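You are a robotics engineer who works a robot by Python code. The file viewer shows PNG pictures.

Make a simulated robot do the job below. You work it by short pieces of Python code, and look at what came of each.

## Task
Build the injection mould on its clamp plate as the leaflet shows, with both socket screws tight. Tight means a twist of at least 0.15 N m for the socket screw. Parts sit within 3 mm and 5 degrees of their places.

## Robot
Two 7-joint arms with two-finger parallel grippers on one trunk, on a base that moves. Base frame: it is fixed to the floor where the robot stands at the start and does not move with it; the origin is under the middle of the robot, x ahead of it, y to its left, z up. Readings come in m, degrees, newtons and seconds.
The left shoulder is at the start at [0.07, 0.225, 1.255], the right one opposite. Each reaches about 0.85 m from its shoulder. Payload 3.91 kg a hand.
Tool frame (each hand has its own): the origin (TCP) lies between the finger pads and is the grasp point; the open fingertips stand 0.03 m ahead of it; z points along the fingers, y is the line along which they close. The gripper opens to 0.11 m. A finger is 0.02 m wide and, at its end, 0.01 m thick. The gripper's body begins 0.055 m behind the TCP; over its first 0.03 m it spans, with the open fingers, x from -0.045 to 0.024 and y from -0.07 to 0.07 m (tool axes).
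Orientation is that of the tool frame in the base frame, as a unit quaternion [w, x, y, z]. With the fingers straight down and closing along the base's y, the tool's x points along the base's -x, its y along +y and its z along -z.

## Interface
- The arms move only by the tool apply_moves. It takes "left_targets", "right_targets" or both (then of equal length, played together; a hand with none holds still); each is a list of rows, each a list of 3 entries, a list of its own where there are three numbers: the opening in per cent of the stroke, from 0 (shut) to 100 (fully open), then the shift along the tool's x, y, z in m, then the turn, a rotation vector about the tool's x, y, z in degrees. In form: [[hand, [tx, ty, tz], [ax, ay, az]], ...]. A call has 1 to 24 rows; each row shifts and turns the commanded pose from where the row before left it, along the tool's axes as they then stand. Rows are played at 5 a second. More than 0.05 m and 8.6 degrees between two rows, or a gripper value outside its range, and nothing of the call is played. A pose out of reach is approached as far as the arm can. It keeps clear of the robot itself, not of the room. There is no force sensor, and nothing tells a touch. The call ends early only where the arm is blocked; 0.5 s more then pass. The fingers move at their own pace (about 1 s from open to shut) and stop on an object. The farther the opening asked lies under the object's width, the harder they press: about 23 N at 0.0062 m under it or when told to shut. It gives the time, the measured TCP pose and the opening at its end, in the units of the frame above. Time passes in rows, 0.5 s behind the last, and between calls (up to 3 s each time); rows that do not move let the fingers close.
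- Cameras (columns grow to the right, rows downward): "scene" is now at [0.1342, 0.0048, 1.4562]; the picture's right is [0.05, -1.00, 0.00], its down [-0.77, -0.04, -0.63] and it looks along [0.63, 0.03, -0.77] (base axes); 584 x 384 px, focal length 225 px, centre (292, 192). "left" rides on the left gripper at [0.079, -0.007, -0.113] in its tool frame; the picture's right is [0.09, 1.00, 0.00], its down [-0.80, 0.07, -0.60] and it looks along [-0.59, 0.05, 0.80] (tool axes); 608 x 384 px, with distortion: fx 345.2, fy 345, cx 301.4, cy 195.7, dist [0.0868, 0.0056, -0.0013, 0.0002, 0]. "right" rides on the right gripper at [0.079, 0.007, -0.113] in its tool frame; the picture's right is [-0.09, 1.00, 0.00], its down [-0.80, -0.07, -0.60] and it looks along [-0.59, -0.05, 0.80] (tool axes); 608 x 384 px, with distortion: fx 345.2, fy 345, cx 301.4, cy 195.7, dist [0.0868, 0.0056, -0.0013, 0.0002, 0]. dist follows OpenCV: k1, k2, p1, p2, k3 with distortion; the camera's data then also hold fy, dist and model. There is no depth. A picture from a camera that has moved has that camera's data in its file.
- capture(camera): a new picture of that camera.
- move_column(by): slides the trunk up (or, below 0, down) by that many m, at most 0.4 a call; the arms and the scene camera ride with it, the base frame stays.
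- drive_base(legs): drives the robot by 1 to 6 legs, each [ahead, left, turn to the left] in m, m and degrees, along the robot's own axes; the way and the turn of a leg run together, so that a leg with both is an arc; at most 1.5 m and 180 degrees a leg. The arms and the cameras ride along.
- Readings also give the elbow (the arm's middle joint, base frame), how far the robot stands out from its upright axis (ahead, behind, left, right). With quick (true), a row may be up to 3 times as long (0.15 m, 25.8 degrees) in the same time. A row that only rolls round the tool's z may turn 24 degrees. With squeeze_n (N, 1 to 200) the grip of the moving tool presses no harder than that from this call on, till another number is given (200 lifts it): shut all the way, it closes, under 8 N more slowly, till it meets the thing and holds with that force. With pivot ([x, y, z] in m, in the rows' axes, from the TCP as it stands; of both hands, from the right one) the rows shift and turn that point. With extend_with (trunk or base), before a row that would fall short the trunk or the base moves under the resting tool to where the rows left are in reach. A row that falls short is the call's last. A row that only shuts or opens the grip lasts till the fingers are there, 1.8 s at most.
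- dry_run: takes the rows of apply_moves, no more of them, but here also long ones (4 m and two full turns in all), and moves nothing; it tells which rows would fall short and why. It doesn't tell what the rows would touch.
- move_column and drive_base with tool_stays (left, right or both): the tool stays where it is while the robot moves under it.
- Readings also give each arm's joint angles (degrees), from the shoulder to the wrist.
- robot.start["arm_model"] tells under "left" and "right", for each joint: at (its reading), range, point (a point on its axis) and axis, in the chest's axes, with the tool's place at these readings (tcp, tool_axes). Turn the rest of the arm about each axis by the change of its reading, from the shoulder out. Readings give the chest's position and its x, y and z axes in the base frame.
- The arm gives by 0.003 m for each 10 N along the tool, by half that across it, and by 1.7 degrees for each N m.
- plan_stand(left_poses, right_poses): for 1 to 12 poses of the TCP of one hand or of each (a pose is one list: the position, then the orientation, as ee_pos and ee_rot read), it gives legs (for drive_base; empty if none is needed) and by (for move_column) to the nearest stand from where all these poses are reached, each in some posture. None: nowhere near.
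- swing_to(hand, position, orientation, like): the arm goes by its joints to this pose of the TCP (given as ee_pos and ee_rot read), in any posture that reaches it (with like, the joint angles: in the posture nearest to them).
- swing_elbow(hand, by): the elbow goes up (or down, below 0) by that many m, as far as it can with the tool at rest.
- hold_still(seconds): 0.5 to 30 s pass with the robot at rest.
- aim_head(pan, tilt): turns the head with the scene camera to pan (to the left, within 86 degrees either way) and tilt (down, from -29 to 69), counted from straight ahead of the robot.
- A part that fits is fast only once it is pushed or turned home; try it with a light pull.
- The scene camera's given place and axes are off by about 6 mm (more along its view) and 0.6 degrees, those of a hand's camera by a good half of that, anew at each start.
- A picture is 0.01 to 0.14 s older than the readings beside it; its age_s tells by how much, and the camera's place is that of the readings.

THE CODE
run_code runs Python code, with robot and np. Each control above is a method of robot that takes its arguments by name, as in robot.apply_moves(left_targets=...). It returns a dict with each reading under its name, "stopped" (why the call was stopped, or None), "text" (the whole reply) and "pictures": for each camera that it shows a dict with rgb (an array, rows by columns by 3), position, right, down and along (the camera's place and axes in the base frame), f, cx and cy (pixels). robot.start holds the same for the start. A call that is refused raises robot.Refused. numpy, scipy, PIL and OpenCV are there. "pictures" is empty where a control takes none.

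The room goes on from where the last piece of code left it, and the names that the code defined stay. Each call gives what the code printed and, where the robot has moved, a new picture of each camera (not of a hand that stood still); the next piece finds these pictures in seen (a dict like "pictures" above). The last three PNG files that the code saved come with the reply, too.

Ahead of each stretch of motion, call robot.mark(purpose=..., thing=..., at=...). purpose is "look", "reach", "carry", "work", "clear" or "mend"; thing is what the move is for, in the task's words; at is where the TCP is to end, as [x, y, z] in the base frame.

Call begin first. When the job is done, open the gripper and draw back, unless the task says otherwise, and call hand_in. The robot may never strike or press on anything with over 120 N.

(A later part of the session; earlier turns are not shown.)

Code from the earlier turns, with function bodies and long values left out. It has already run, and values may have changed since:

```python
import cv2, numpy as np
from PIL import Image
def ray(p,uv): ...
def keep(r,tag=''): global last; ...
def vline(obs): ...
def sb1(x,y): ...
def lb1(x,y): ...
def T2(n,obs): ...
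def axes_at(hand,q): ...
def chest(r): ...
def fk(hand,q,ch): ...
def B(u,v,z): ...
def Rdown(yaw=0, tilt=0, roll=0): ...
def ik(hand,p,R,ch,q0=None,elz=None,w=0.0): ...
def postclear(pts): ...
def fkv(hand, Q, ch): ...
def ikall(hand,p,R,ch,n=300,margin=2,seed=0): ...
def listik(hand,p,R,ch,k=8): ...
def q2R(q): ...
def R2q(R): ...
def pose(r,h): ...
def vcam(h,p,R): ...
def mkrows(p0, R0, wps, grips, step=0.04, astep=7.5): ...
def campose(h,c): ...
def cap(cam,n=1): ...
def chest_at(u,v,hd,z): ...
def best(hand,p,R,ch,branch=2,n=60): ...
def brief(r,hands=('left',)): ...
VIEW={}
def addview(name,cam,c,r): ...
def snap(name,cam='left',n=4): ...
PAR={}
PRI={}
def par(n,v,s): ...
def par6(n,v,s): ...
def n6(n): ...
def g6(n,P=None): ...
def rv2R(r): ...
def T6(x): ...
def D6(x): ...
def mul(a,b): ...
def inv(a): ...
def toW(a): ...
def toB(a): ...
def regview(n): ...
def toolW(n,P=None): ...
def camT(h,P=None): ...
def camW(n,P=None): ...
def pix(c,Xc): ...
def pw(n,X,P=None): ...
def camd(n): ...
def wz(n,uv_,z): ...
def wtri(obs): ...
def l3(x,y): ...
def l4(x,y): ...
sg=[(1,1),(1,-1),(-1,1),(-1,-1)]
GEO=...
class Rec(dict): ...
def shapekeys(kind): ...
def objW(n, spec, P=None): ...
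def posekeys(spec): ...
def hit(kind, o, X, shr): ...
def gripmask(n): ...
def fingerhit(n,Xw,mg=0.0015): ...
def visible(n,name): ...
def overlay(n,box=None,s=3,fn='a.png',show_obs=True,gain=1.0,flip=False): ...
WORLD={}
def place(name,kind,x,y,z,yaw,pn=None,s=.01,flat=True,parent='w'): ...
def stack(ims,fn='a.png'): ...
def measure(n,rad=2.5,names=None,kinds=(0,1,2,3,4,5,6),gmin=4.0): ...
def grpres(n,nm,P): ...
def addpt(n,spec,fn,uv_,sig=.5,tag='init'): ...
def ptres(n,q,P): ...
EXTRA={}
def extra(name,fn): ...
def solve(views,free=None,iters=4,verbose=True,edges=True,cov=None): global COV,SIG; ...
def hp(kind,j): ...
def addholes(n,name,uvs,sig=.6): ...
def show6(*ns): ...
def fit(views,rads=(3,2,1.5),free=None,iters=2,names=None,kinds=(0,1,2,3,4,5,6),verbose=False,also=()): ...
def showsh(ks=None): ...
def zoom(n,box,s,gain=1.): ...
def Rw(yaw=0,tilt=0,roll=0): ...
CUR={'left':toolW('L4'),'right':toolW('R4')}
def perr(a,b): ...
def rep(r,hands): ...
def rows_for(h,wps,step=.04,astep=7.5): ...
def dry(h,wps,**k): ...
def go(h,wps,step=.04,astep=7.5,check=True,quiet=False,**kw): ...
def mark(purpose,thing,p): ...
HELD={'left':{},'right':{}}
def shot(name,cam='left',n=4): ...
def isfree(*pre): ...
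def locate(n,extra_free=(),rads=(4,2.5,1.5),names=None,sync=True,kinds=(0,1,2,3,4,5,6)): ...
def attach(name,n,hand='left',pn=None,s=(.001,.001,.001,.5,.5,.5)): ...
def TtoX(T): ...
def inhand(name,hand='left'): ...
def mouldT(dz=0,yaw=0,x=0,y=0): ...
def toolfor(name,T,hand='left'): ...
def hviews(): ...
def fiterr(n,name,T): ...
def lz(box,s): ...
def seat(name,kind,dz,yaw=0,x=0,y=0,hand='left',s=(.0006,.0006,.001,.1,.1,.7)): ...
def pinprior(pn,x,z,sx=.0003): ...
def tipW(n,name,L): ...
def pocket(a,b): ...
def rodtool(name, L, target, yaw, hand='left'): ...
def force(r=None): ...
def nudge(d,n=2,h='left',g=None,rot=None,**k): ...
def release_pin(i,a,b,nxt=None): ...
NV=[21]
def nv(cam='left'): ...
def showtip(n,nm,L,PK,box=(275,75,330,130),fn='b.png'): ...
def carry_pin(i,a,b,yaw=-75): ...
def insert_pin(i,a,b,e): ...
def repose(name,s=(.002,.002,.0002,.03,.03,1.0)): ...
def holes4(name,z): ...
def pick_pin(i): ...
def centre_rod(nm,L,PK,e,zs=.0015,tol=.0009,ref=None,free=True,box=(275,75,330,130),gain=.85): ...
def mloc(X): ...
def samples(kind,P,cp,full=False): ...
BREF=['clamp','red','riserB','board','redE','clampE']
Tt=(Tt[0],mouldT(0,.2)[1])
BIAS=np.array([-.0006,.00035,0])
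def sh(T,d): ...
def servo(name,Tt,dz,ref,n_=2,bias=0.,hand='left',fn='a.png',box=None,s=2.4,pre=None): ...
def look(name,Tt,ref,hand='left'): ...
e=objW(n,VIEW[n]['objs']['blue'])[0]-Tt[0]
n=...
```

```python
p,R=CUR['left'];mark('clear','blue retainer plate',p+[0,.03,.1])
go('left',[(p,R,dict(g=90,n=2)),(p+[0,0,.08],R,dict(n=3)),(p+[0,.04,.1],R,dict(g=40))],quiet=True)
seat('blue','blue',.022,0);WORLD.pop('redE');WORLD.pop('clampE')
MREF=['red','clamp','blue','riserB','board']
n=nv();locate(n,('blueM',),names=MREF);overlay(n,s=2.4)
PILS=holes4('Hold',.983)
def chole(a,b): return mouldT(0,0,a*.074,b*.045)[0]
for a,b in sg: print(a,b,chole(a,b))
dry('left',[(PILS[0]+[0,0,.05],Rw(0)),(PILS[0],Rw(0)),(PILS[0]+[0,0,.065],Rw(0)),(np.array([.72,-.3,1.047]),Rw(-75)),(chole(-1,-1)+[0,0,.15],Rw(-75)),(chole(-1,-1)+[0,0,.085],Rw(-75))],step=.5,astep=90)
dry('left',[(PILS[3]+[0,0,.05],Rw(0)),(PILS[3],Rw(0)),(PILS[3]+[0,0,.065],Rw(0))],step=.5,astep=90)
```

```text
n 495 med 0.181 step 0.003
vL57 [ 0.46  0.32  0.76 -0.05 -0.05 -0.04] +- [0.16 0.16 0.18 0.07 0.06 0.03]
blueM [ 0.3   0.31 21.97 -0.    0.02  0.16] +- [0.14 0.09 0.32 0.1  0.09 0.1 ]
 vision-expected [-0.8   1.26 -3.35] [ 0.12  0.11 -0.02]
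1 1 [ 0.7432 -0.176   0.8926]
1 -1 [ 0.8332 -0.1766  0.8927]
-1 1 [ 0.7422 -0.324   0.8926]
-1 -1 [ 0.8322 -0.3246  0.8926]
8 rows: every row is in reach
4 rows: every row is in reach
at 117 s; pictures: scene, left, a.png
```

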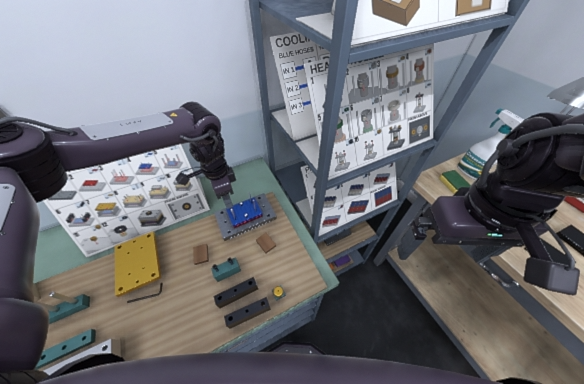

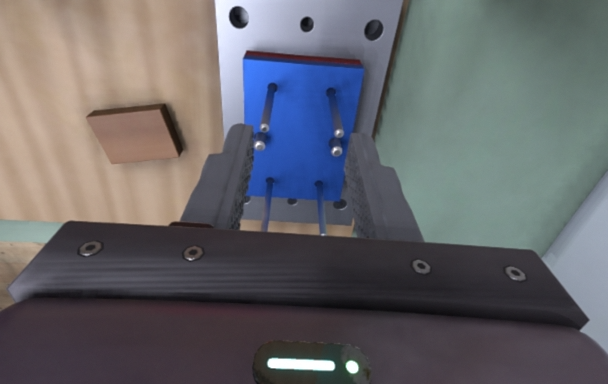

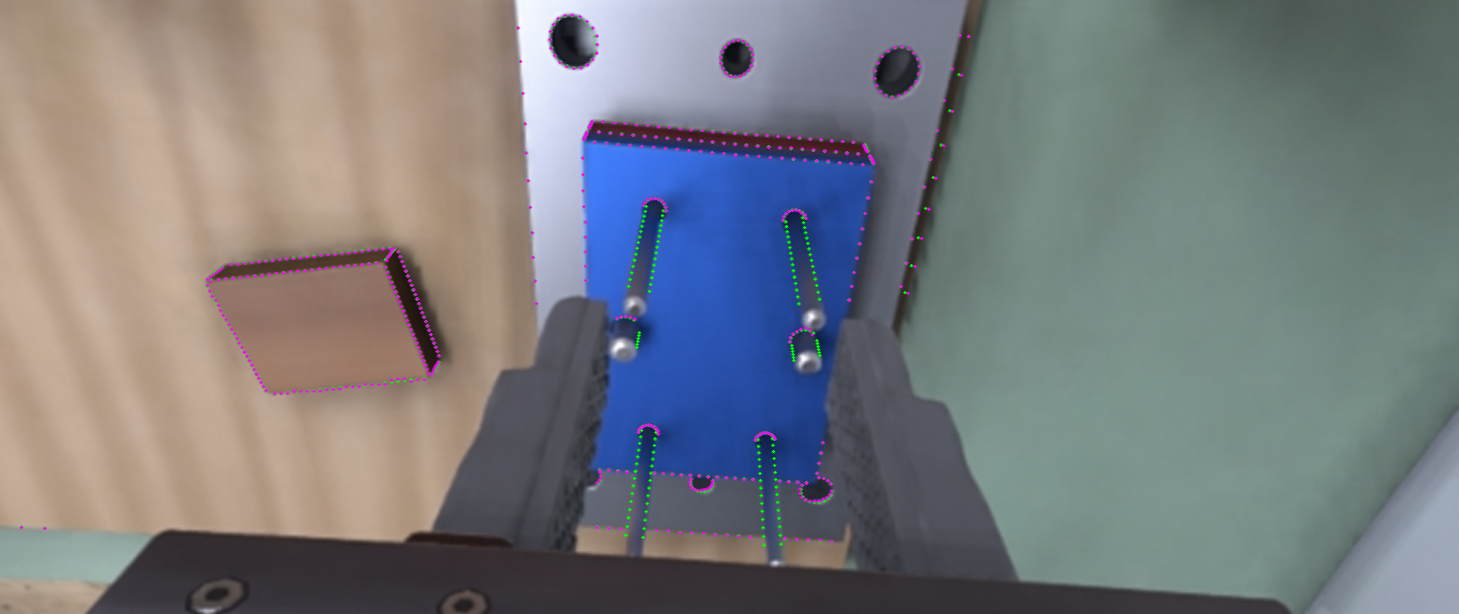

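```python
gp=PILS[0];gR=Rw(-.6)
mark('reach','guide pillar',gp)
go('left',[(gp+[0,-.03,.07],gR,dict(g=27)),(gp+[0,0,.045],gR)],step=.048,astep=8.3)
n=nv();locate(n,names=['Hold','yel','board']);overlay(n,s=2.4);print(n)
Image.fromarray(zoom(n,(270,50,570,230),4.5,1.1)).save('b.png')
```

```text
t 120.2 stopped None
 left [0.722  0.2772 1.027 ] grip 0.0299 q [83, 105, -103, 87, -70, 3, 102] elb [0.45 0.31 1.39] read-exp [-1.74  0.04 -1.  ] [-0.01  0.23  0.19] chest [ 0.184 -0.14   1.387]
n 408 med 0.169 step 0.002
vL58 [ 0.32 -0.29  0.7   0.   -0.12 -0.  ] +- [0.12 0.13 0.08 0.04 0.05 0.02]
 vision-expected [-0.53 -0.8  -0.45] [-0.02  0.1   0.21]
L58
at 120 s; pictures: scene, left, a.png, b.png
```

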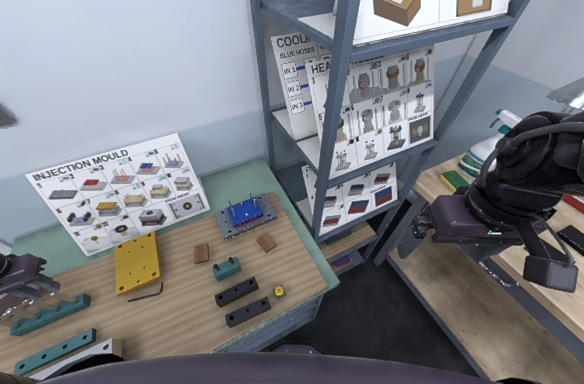

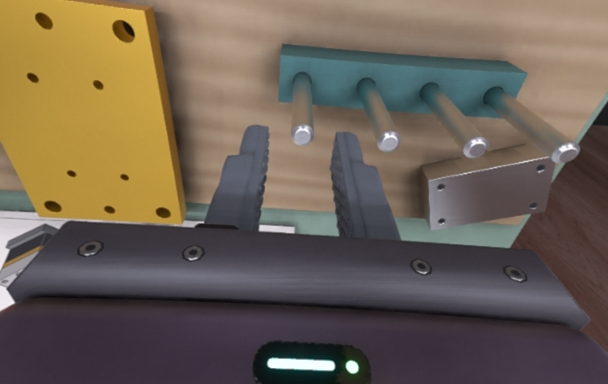

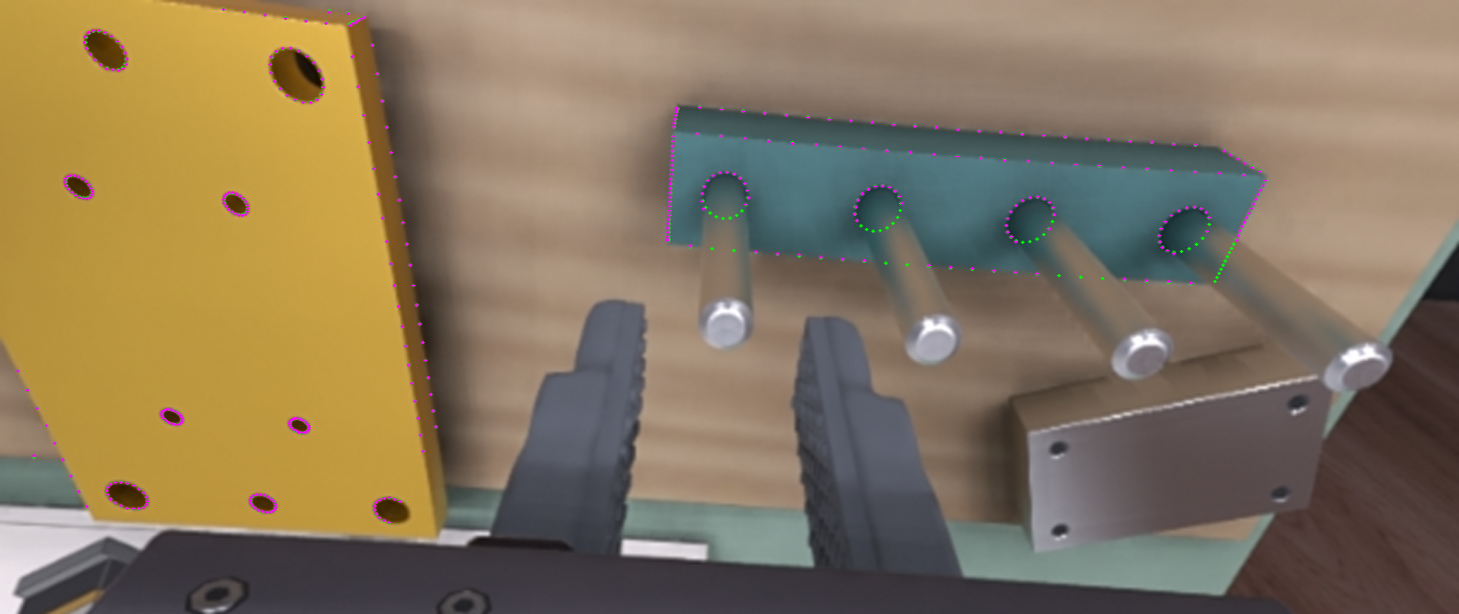

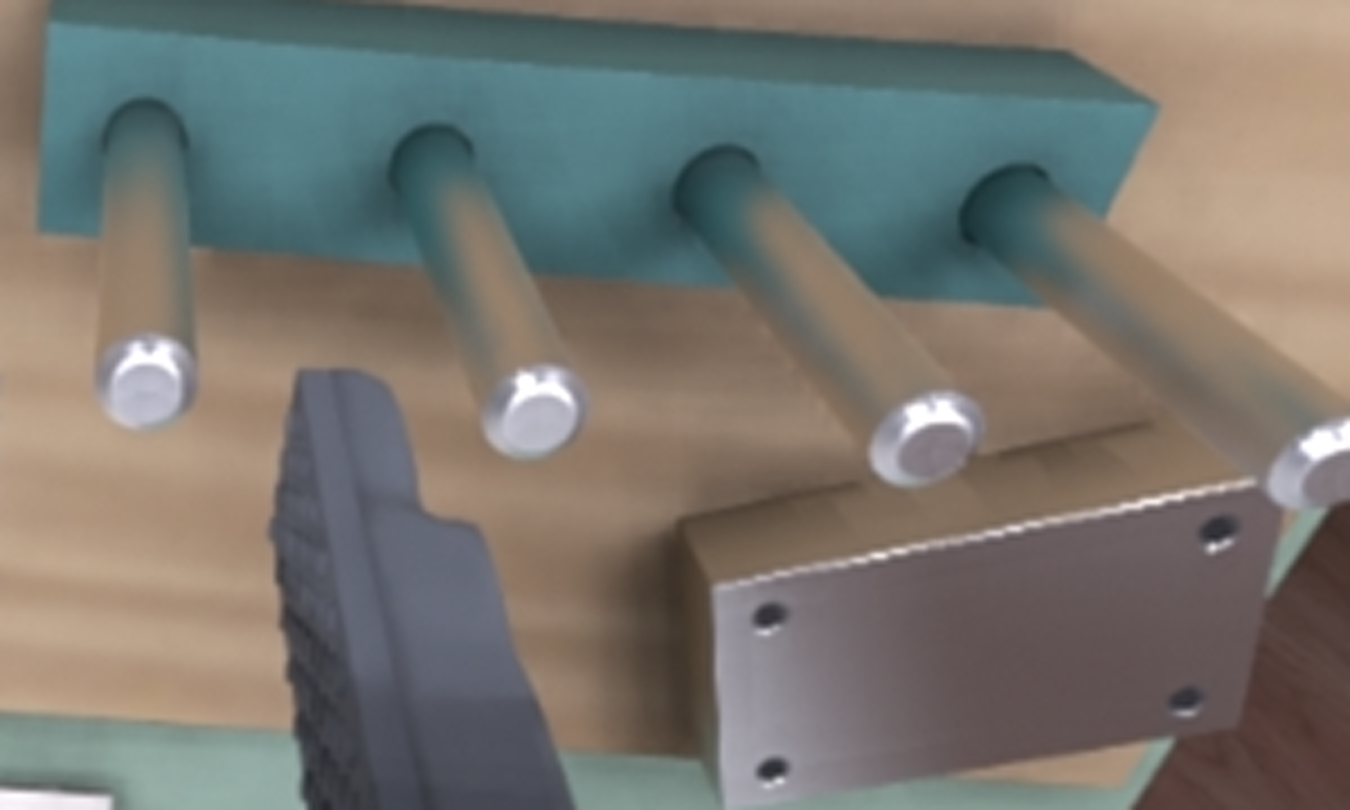

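```python
par('PR',.0058,.0005);par('PL',.110,0);par('Pc',.002,0)
GEO['pil']=lambda P:[('cyl',0,0,P['PR'],-P['PL']+P['Pc'],-P['Pc'],3)]
par('Ptop',.981,.003)
for i in range(4):
    place('pil%d'%i,'pil',PILS[i][0],PILS[i][1],.981,0,s=.0004);PRI['pil%d0.5'%i]=(0,0);PRI['pil%d0.2'%i]=(.981,.003)
    extra('ptop%d'%i,lambda P,i=i:(P['pil%d0.2'%i]-P['Ptop'])/.0001)
zz=lz((270,50),4.5)
cpts=[zz(769,617),zz(1218,530),zz(773,771),zz(1186,701)]
for z in(.893,.9,.905): a=wz('L58',cpts,z);print(z,np.linalg.norm(a[0]-a[1]),np.linalg.norm(a[0]-a[2]))
a=wz('L58',cpts,.895);d=a[1]-a[0];par('oL',.092,.003);par('oW',.056,.003);par('oT',.024,.003)
place('core','core',*a.mean(0),np.degrees(np.arctan2(d[1],d[0])))
for n in('L58','L3','L1'):
    for k in['pil0','pil1','pil2','pil3','core']: VIEW[n]['objs'][k]=WORLD[k]
addholes('L58','core',cpts,.4)
z3=lz((450,140),7);addholes('L3','core',[z3(816,1189-634),z3(755,1354-634)],.5)
solve(['L58','L3'],isfree('core0'),edges=False)
fit(['L58','L3'],(3,2,1.5),isfree('core0','oL','oW','oT','oE','PR','Ptop','pil00','pil10','pil20','pil30'),names=['core','pil0','pil1','pil2','pil3'],kinds=(0,1,2,5))
show6('core0','pil00','pil10','pil20','pil30');showsh(['oL','oW','oT','oE','PR','Ptop'])
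overlay('L58',(270,50,600,240),4.4)
```

```text
0.893 0.07699125625661163 0.040641322924960796
0.9 0.07484877114348375 0.039510370741840904
0.905 0.07331842463410673 0.038702547753898184
n 20 med 0.304 step 0.0
n 1705 med 0.196 step 0.079
core0 [814.32 446.58 895.95  -0.    -0.   108.5 ] +- [0.25 0.27 0.36 0.03 0.03 0.1 ]
pil00 [724.28 277.05 981.97   0.    -0.     0.  ] +- [0.23 0.16 0.32 0.03 0.03 0.  ]
pil10 [725.16 322.29 981.99   0.    -0.     0.  ] +- [0.2  0.19 0.32 0.03 0.03 0.  ]
pil20 [725.27 366.88 981.95  -0.    -0.     0.  ] +- [0.23 0.25 0.31 0.03 0.03 0.  ]
pil30 [725.65 411.4  981.92  -0.     0.     0.  ] +- [0.23 0.28 0.31 0.03 0.03 0.  ]
{'oL': 96.33, 'oW': 57.24, 'oT': 23.47, 'oE': 2.85, 'PR': 5.64, 'Ptop': 981.96}
at 120 s; pictures: a.png
```

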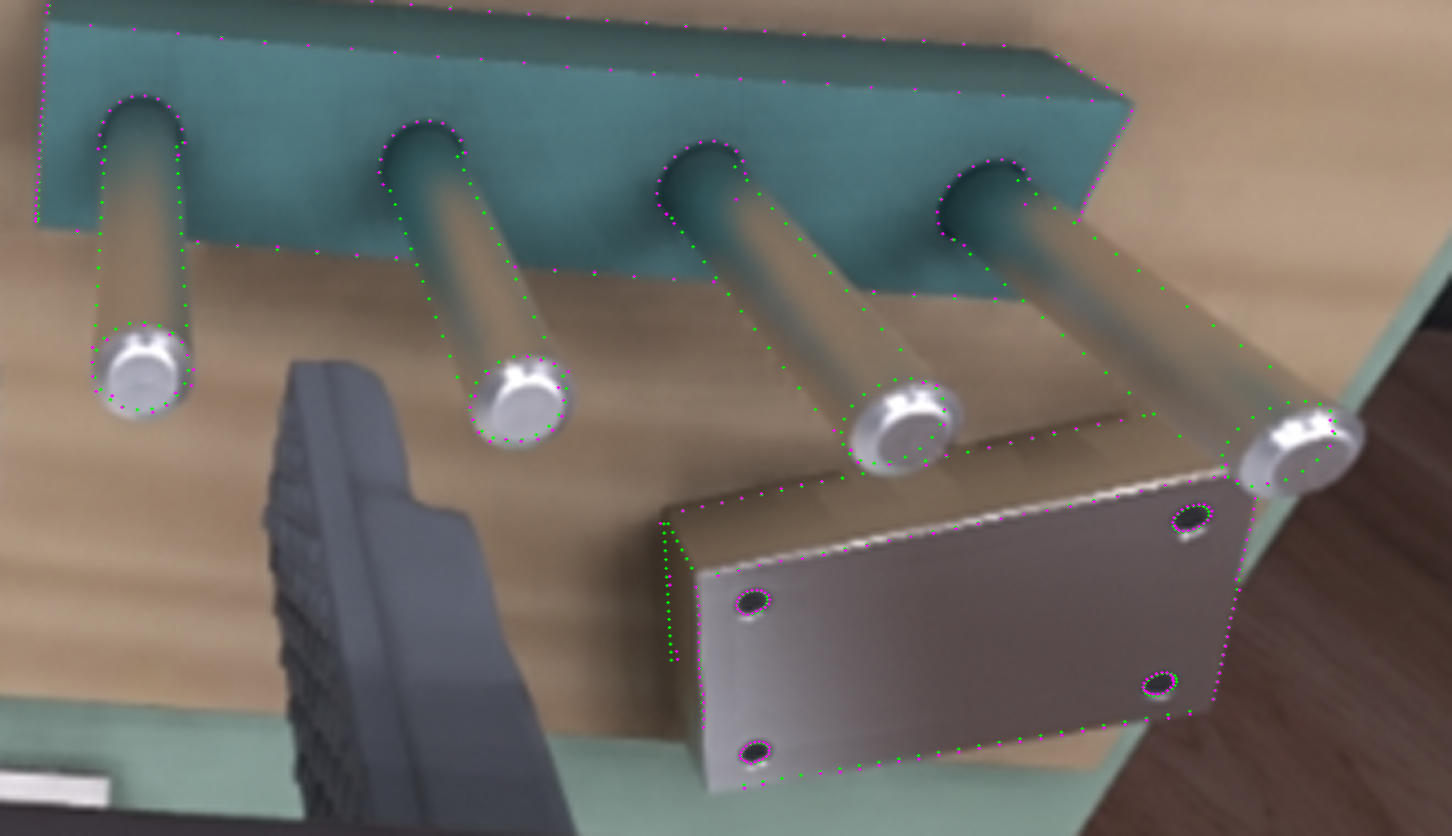

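```python
for i,(a,b) in enumerate(zip([(143,392),(536,419),(932,449)],[(146,383),(535,413),(927,438)])):
    o=[]
    for u in(a,b):
        v=ray(camd('L58'),zz(*u));c_=camW('L58')[0];t=(PILS[i]-c_)[:2]@v[:2]/(v[:2]@v[:2]);X=c_+t*v;o.append((X[2].round(4),(np.linalg.norm((X-PILS[i])[:2])*1e3).round(2)))
    print(o)
```

```text
[(np.float64(0.9853), np.float64(0.21)), (np.float64(0.9831), np.float64(0.13))]
[(np.float64(0.9844), np.float64(0.14)), (np.float64(0.983), np.float64(0.01))]
[(np.float64(0.9849), np.float64(0.16)), (np.float64(0.9827), np.float64(0.17))]
at 120 s; pictures: none, as the robot has not moved
```

```python
for i in range(4): EXTRA.pop('ptop%d'%i);par6('pil%d0'%i,[PILS[i][0],PILS[i][1],.985,0,0,0],[.0003]*3+[0]*3)
for n_ in('L58','L3','L1'):
    for i in range(4): VIEW[n_]['obs'].pop('pil%d'%i,None)
par('PL',.114,0);par('PR',.006,.0002)
PREF=['Hold','yel','core','board']
def grip_pil(i):
    gp=holes4('Hold',.985)[i];gR=Rw(-.6);nm='pil%d'%i
    go('left',[(gp+[0,0,.003],gR,dict(n=3))],quiet=True)
    n=nv();locate(n,names=PREF)
    go('left',[(gp,gR,dict(n=1)),(gp,gR,dict(g=0))])
    n=nv();locate(n,names=PREF)
    par6(nm+'0',[gp[0],gp[1],.985,0,0,0],[.0003]*3+[0]*3);attach(nm,n);x=g6(nm+'H');print('inhand',x[:3]*1e3);pinprior(nm+'H',x[0],x[2]);PRI[nm+'H.4']=(0,.5);return n
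def carry_pil(i,a,b,yaw=-75):
    nm='pil%d'%i;PK=chole(a,b);p,R=CUR['left'];T=rodtool(nm,.114,PK+[0,0,.018],yaw)
    mark('carry','guide pillar',T[0]-[0,0,.036]);zc=1.05
    w=[(p+[0,0,.034],R,dict(n=3)),(p*[1,1,0]+[0,-.01,zc],R)]
    if a<0:
        w+=[(np.array([.712,-.27,zc]),T[1]),(np.array([.735,-.325,zc]),T[1])]
        if b<0: w+=[(np.array([.80,-.332,zc-.005]),T[1])]
    else: w+=[(T[0]*[1,1,0]+[-.005,.035,zc],T[1])]
    go('left',w+[(T[0],T[1],dict(n=2))],step=.048,astep=8.3,check=False)
    n=nv();locate(n,names=MREF,rads=(3,2,1.2));e=showtip(n,nm,.114,PK,box=(270,55,330,125),fn='b.png');overlay(n,s=2.4);return e
grip_pil(0)
e=carry_pil(0,-1,-1)
```

```text
n 422 med 0.166 step 0.001
vL59 [-0.25  0.01 -0.23  0.05 -0.02  0.03] +- [0.08 0.08 0.06 0.02 0.05 0.02]
 vision-expected [-0.41  0.63  1.26] [0.   0.09 0.22]
t 122.1 stopped None
 left [0.7218 0.2771 0.9861] grip 0.0113 q [80, 101, -109, 84, -61, 5, 103] elb [0.47 0.3  1.39] read-exp [-1.93 -0.08  1.1 ] [ 0.11  0.01 -0.27] chest [ 0.184 -0.14   1.387]
n 435 med 0.177 step 0.002
vL60 [ 0.49  0.34 -0.07  0.01  0.04 -0.02] +- [0.07 0.08 0.06 0.02 0.05 0.02]
 vision-expected [-0.34 -0.39  0.99] [ 0.04  0.07 -0.27]
inhand [ 0.3324  0.395  -0.9904]
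t 127.1 stopped None
 left [ 0.8341 -0.3284  1.0278] grip 0.0113 q [87, 0, -127, 25, -69, 31, 77] elb [ 0.6  -0.14  1.36] read-exp [ 1.94 -4.15  2.19] [ 0.06 -0.32 -0.02] chest [ 0.186 -0.144  1.385]
n 142 med 0.489 step 0.009
vL61 [-0.4   0.14 -0.11 -0.09  0.01  0.01] +- [0.21 0.18 0.28 0.08 0.09 0.06]
 vision-expected [ 1.7  -4.04  1.86] [-0.07 -0.28  0.04]
tip-target [ 2.26 -4.18 19.87] axis [-0.0049  0.0012  1.    ] chest [ 0.1857 -0.144   1.3847]
at 127 s; pictures: scene, left, b.png, a.png
```

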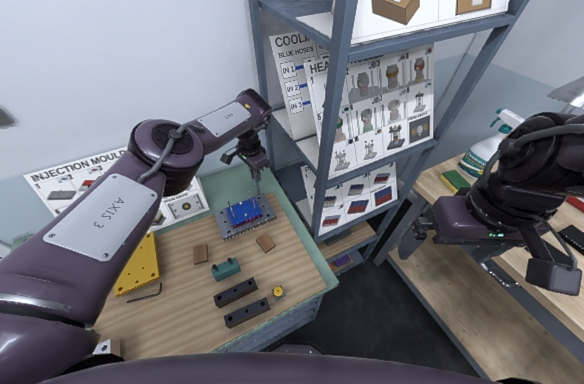

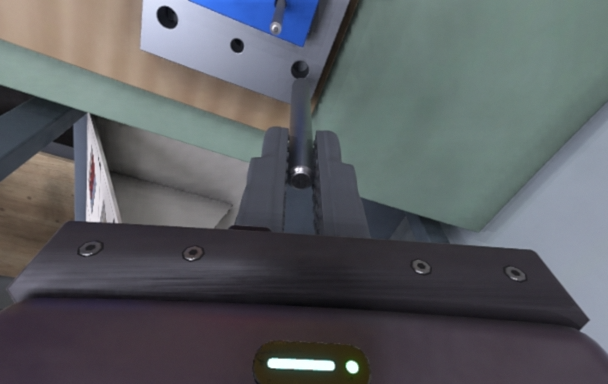

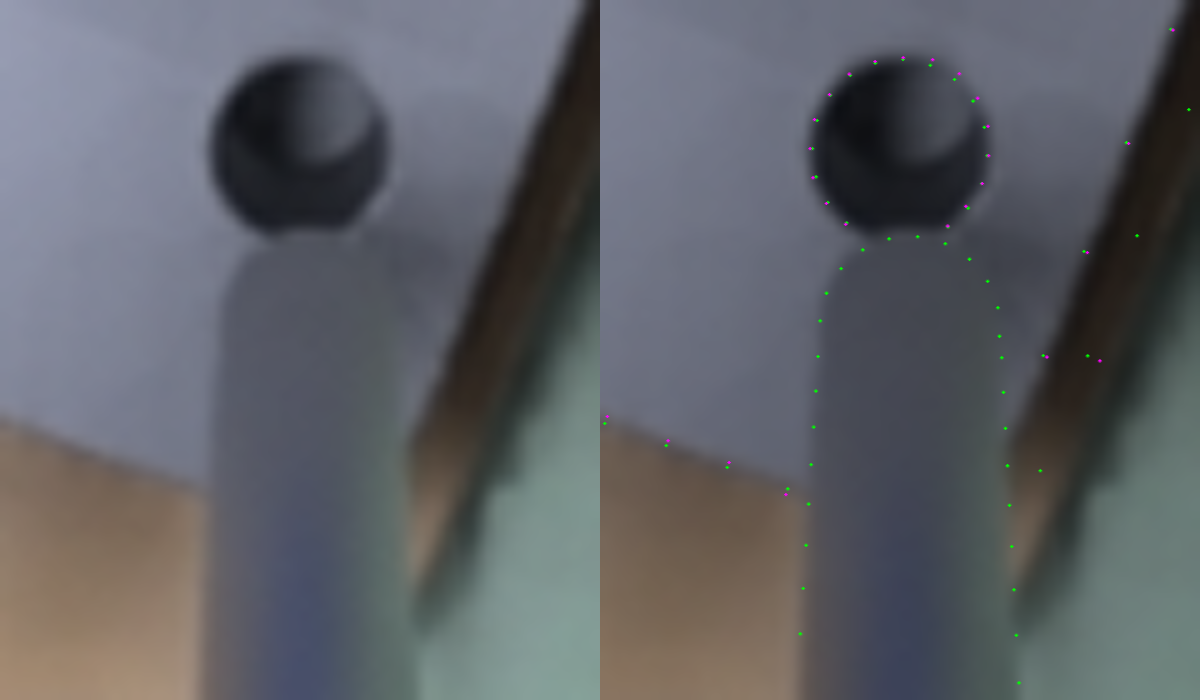

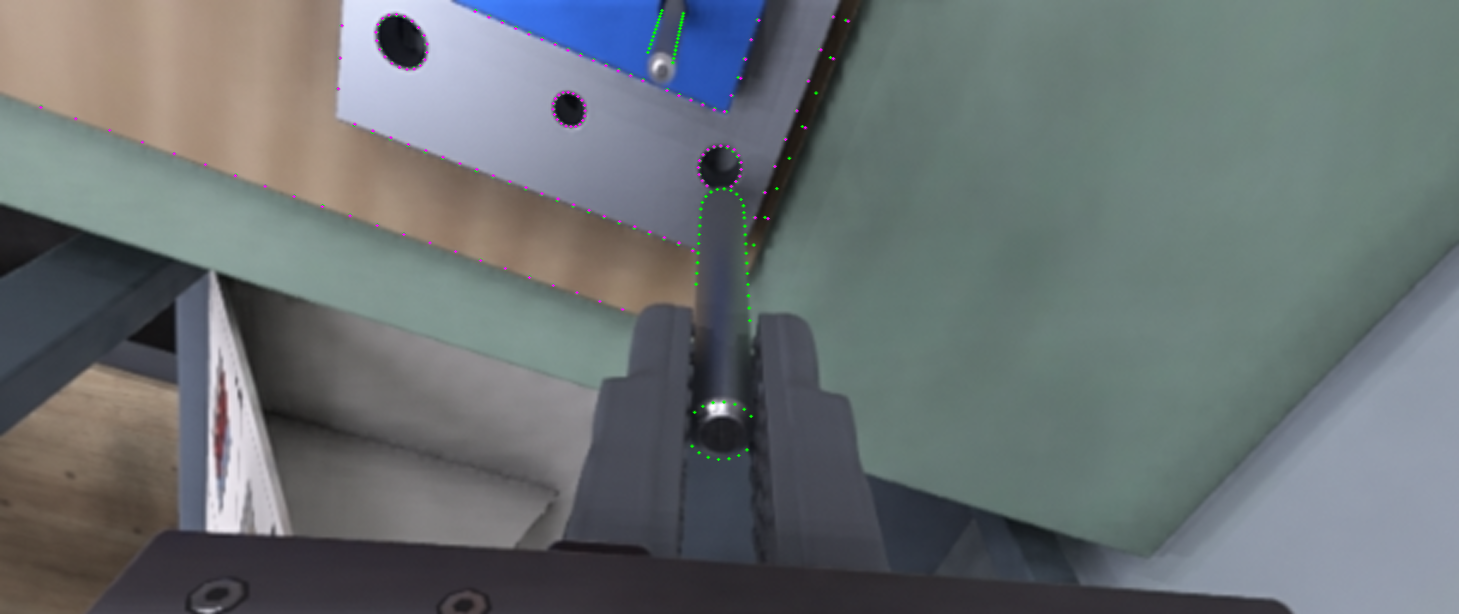

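```python
PBOX=(270,55,330,125)
def rod_to(nm,L,PK,dz,yaw,bias=1.,n_=2,pre=None,ref=None,free=(),box=PBOX):
    T=rodtool(nm,L,PK+[0,0,dz]+BIAS*bias,yaw);w=[]
    if pre: w.append((T[0]+[0,0,pre],T[1],dict(n=2)))
    go('left',w+[(T[0],T[1],dict(n=n_))],quiet=True)
    n=nv();locate(n,free,names=(ref or MREF)+([nm] if free else []),rads=(3,1.5,1.2));return showtip(n,nm,L,PK,box)
PAR['pil0H.4']=.15
PK=chole(-1,-1)
e=rod_to('pil0',.114,PK,.003,-75,pre=.006)
```

```text
n 139 med 0.521 step 0.009
vL62 [-0.05 -0.25 -0.78 -0.07 -0.   -0.03] +- [0.17 0.16 0.27 0.08 0.08 0.06]
 vision-expected [-0.6   0.37 -1.26] [-0.18 -0.03 -0.01]
tip-target [-1.15  0.37  1.74] axis [-0.0005  0.0031  1.    ] chest [ 0.1857 -0.1439  1.3847]
at 128 s; pictures: scene, left, b.png
```

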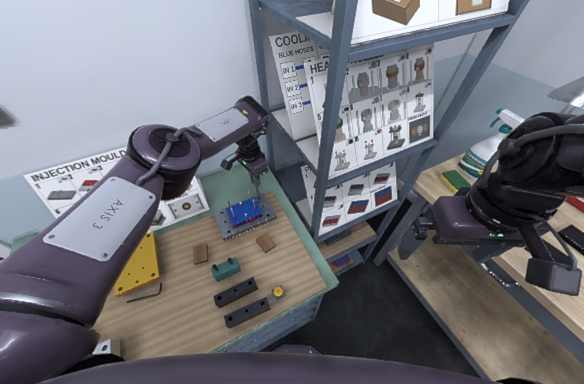

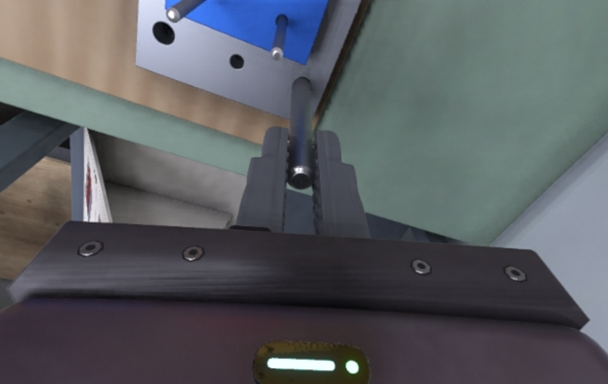

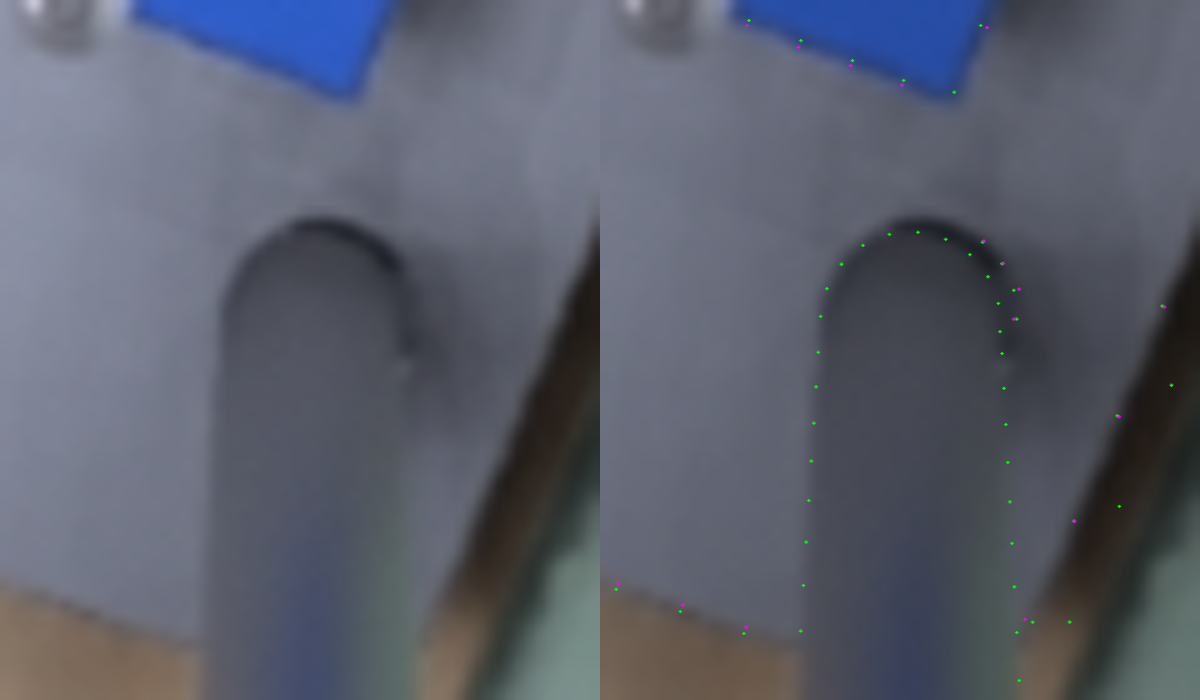

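```python
def rod_nudge(nm,L,PK,d,n_=3,ref=None,box=PBOX,**k):
    nudge(d,n=n_,quiet=True,**k)
    n=nv();locate(n,names=(ref or MREF),rads=(3,1.5,1.2));return showtip(n,nm,L,PK,box)
e=rod_nudge('pil0',.114,PK,[.0007,-.0001,-.0075],4)
```

```text
n 132 med 0.498 step 0.009
vL63 [-0.02 -0.19 -0.52 -0.08  0.02 -0.02] +- [0.16 0.15 0.27 0.08 0.08 0.06]
 vision-expected [ 0.54 -0.01 -1.79] [-0.08  0.04  0.05]
tip-target [ 0.01  0.09 -7.55] axis [0.0002 0.0046 1.    ] chest [ 0.1857 -0.144   1.3847]
at 130 s; pictures: scene, left, b.png
```

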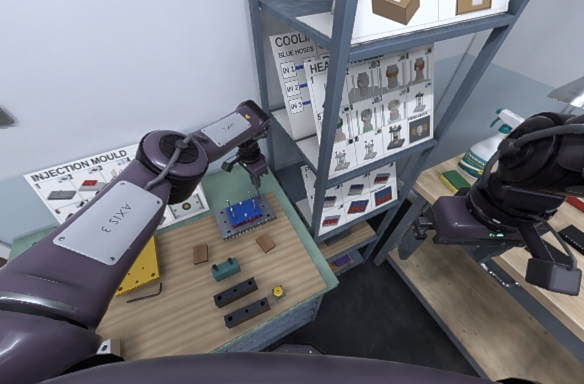

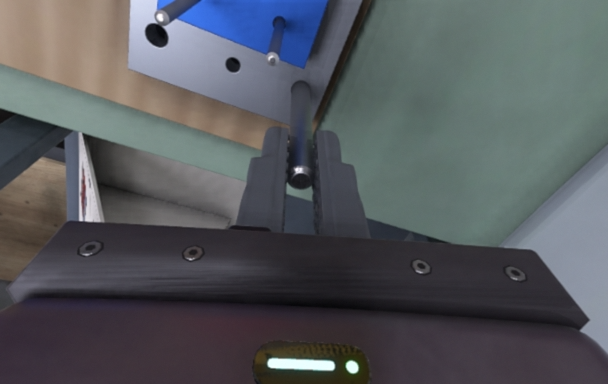

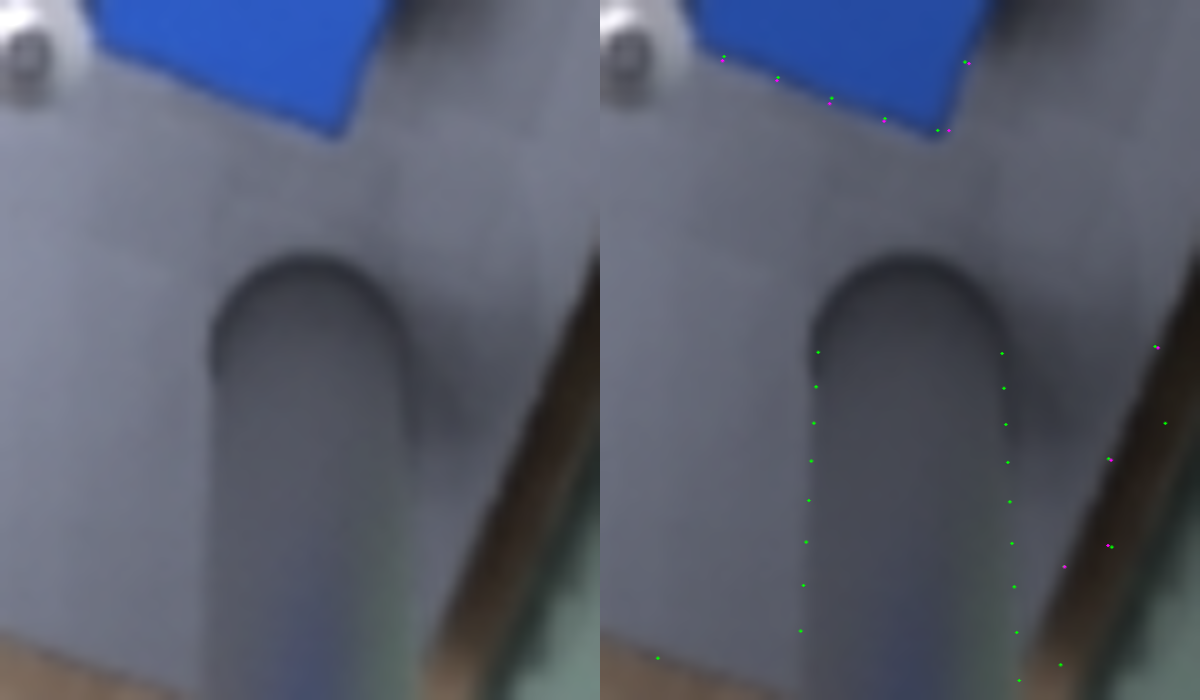

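```python
mark('work','guide pillar',CUR['left'][0]-[0,0,.011])
e=rod_nudge('pil0',.114,PK,[0,0,-.0125],5)
Image.fromarray(np.hstack([zoom('L%d'%k,(275,150,330,200),8,1.2) for k in(NV[0]-1,NV[0])])).save('c.png')
```

```text
n 125 med 0.551 step 0.01
vL64 [-0.68  0.26  0.18 -0.08  0.06 -0.04] +- [0.15 0.14 0.25 0.08 0.08 0.06]
 vision-expected [-0.65 -0.57  2.25] [ 0.17 -0.28  0.05]
tip-target [ -0.07  -0.15 -17.79] axis [-0.0047  0.0017  1.    ] chest [ 0.1828 -0.1448  1.3856]
at 131 s; pictures: scene, left, b.png, c.png
```

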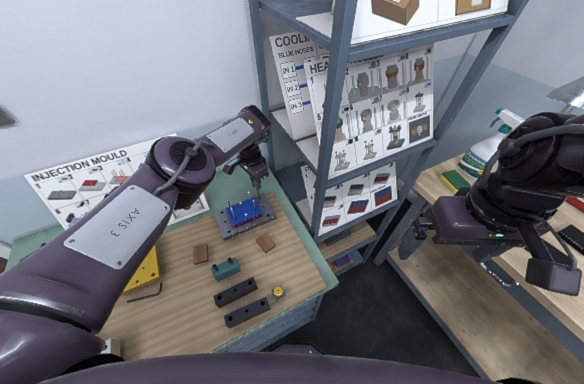

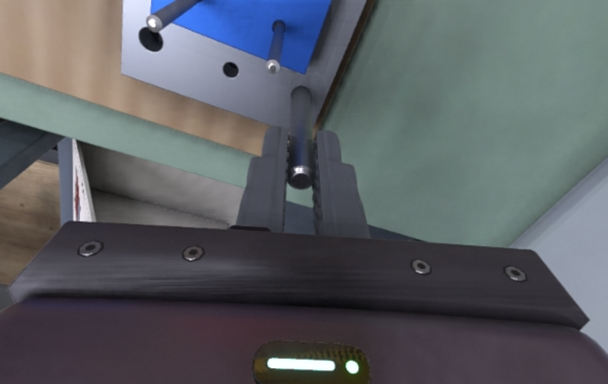

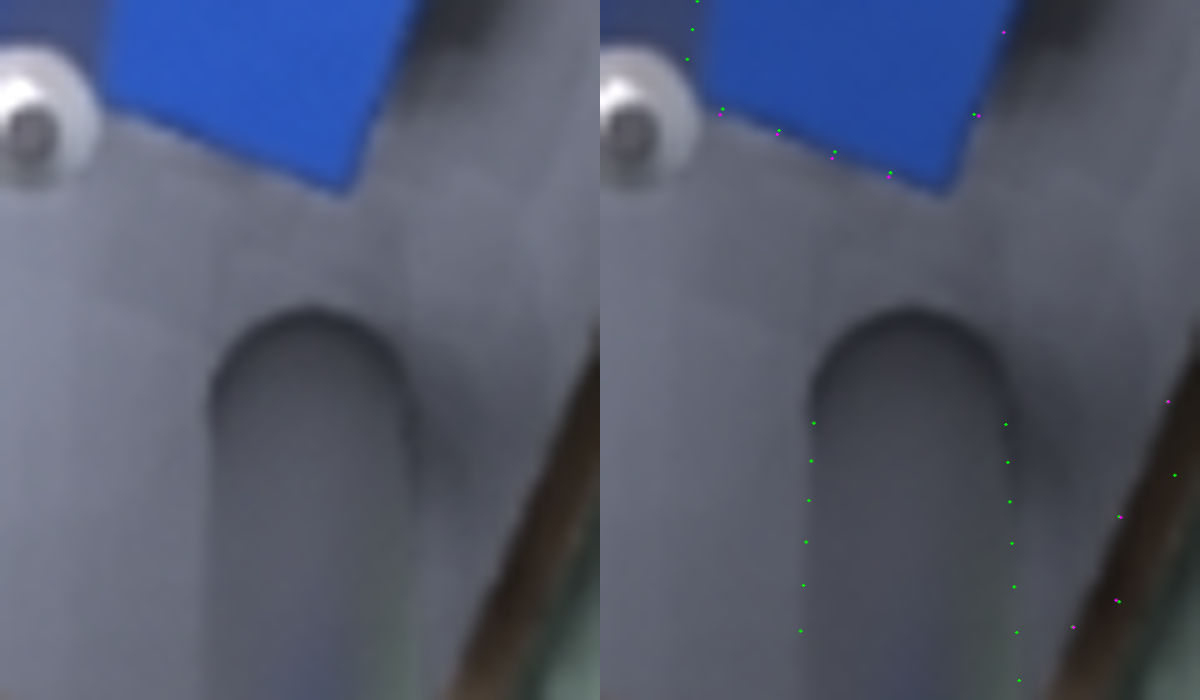

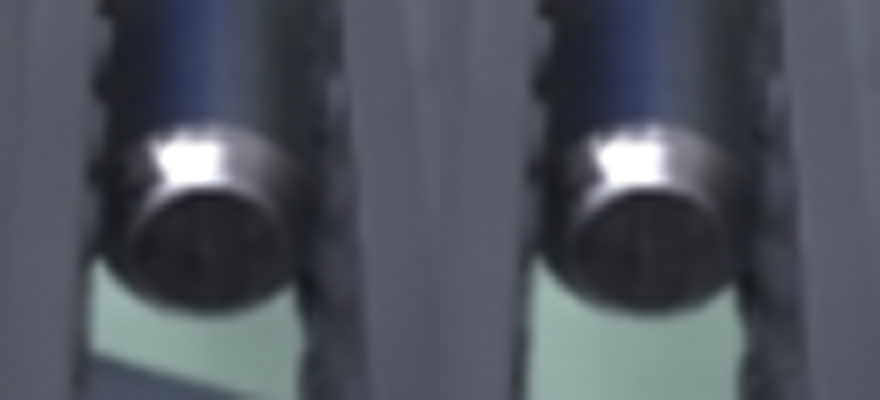

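```python
e=rod_nudge('pil0',.114,PK,[0,0,-.003],2)
e=rod_nudge('pil0',.114,PK,[0,0,.0085],3)
Image.fromarray(np.hstack([zoom('L%d'%k,(275,150,330,200),8,1.2) for k in(NV[0]-2,NV[0]-1,NV[0])])).save('c.png')
```

```text
n 123 med 0.634 step 0.014
vL65 [-0.58 -0.08 -0.15 -0.08  0.06  0.  ] +- [0.15 0.14 0.26 0.08 0.08 0.06]
 vision-expected [ 0.64 -0.06  2.86] [-0.01  0.31 -0.02]
tip-target [ -0.05  -0.22 -17.93] axis [0.0007 0.0018 1.    ] chest [ 0.1817 -0.1437  1.3851]
n 135 med 0.573 step 0.01
vL66 [-0.52  0.26 -0.42 -0.08  0.04 -0.05] +- [0.15 0.14 0.25 0.08 0.08 0.06]
 vision-expected [-0.01 -0.75 -7.47] [ 0.25  0.06 -0.09]
tip-target [ -0.18  -0.46 -16.91] axis [ 0.0018 -0.0027  1.    ] chest [ 0.185  -0.1439  1.3843]
at 133 s; pictures: scene, b.png, c.png
```

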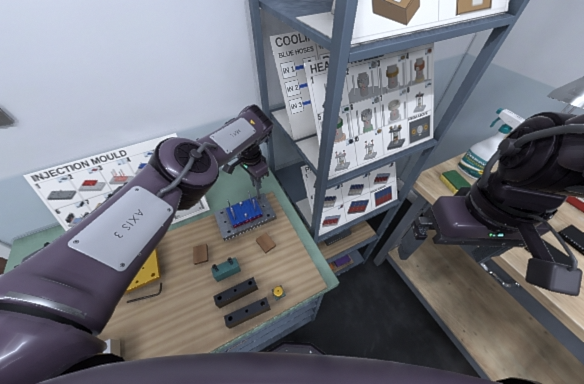

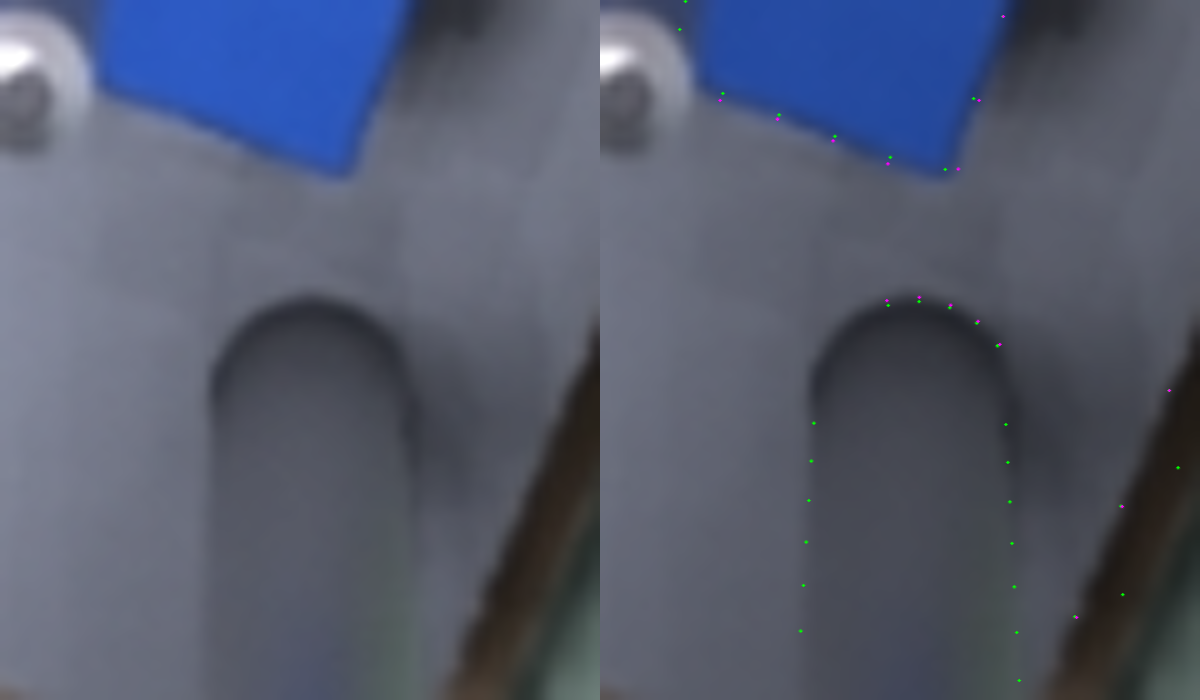

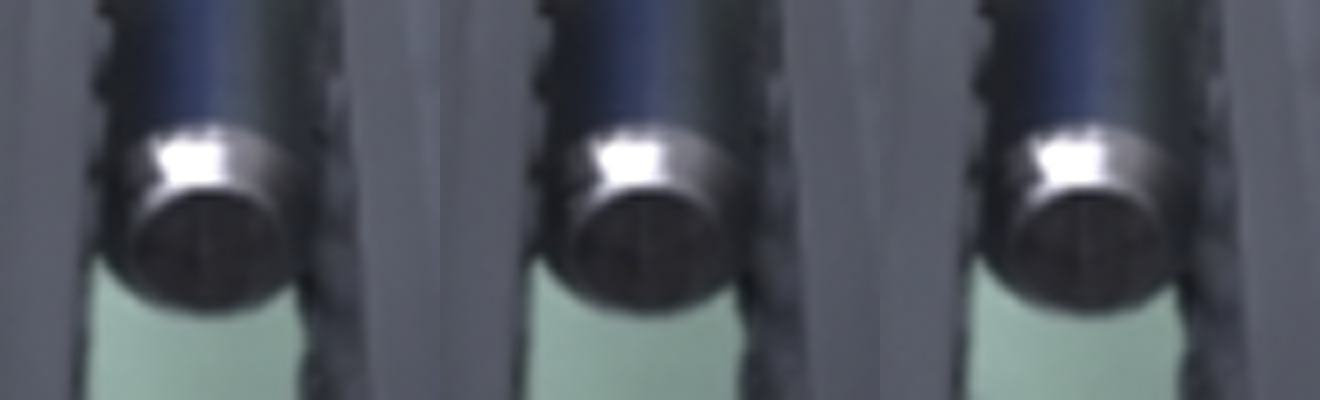

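```python
def release_pil(i,a,b,down=0):
    p,R=CUR['left'];p=p-[0,0,down];mark('clear','guide pillar',p+[0,0,.05])
    w=[(p,R,dict(n=2))] if down else []
    go('left',w+[(p,R,dict(g=27,n=2)),(p+[0,0,.05],R,dict(n=2))],quiet=True)
    HELD['left'].pop('pil%d'%i);pn='pil%dM'%i;par6(pn,[a*.074,b*.045,.096,0,0,0],[.002,.002,.0003,.5,.5,0]);WORLD['pil%d'%i]=('pil',pn,WORLD['clamp'])
def approach_pil(i):
    pn=repose('Hold');gp=holes4('Hold',.985)[i];gR=Rw(-.6);mark('reach','guide pillar',gp)
    go('left',[(gp+[0,-.03,.07],gR,dict(g=27)),(gp+[0,0,.045],gR)],step=.048,astep=8.3,quiet=True)
    n=nv();locate(n,(pn,),names=PREF)
release_pil(0,-1,-1,.003)
n=nv();locate(n,names=MREF);overlay(n,(200,0,400,160),6,'c.png')
approach_pil(1);grip_pil(1)
e=carry_pil(1,-1,1)
```

```text
n 136 med 0.457 step 0.007
vL67 [-0.32  0.13  0.32 -0.1   0.07  0.01] +- [0.21 0.19 0.31 0.08 0.08 0.06]
 vision-expected [0.95 0.19 1.08] [ 0.09 -0.03  0.1 ]
n 438 med 0.145 step 0.018
vL68 [ 0.5   0.6  -1.09  0.06 -0.01 -0.  ] +- [0.16 0.21 0.1  0.04 0.06 0.03]
Hold_67 [724.6  344.51 900.56  -0.01  -0.    89.33] +- [0.1  0.13 0.16 0.03 0.03 0.07]
 vision-expected [-3.24  4.46  0.21] [-0.18 -0.06 -0.05]
n 284 med 0.168 step 0.01
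vL69 [-0.1  -0.81 -0.68  0.04 -0.05 -0.01] +- [0.09 0.1  0.08 0.03 0.05 0.02]
 vision-expected [ 1.46 -0.52 -1.25] [-0.19 -0.01 -0.01]
t 140.2 stopped None
 left [0.7244 0.3228 0.9853] grip 0.0114 q [76, 101, -108, 76, -59, 10, 97] elb [0.47 0.3  1.39] read-exp [0.02 0.75 0.3 ] [0.11 0.01 0.08] chest [ 0.184 -0.139  1.388]
n 293 med 0.17 step 0.014
vL70 [ 0.01 -0.5  -0.04 -0.01 -0.02  0.01] +- [0.09 0.09 0.08 0.03 0.05 0.02]
 vision-expected [ 0.31 -0.28  0.23] [ 0.11 -0.03 -0.01]
inhand [-0.318   0.277  -0.2324]
t 145.5 stopped None
 left [ 0.7401 -0.3224  1.0239] grip 0.0114 q [91, 17, -112, 66, -70, 10, 95] elb [ 0.64 -0.07  1.38] read-exp [-2.24  1.84 -0.91] [ 0.03 -0.16 -0.18] chest [ 0.185 -0.144  1.385]
n 182 med 0.198 step 0.012
vL71 [ 0.34 -0.36 -0.14 -0.06  0.03  0.06] +- [0.18 0.2  0.25 0.08 0.08 0.05]
 vision-expected [-1.29  1.41 -1.18] [-0.06 -0.06 -0.05]
tip-target [-1.16  1.29 16.82] axis [-0.0011  0.001   1.    ] chest [ 0.1852 -0.144   1.3853]
at 146 s; pictures: scene, left, c.png, b.png, a.png
```

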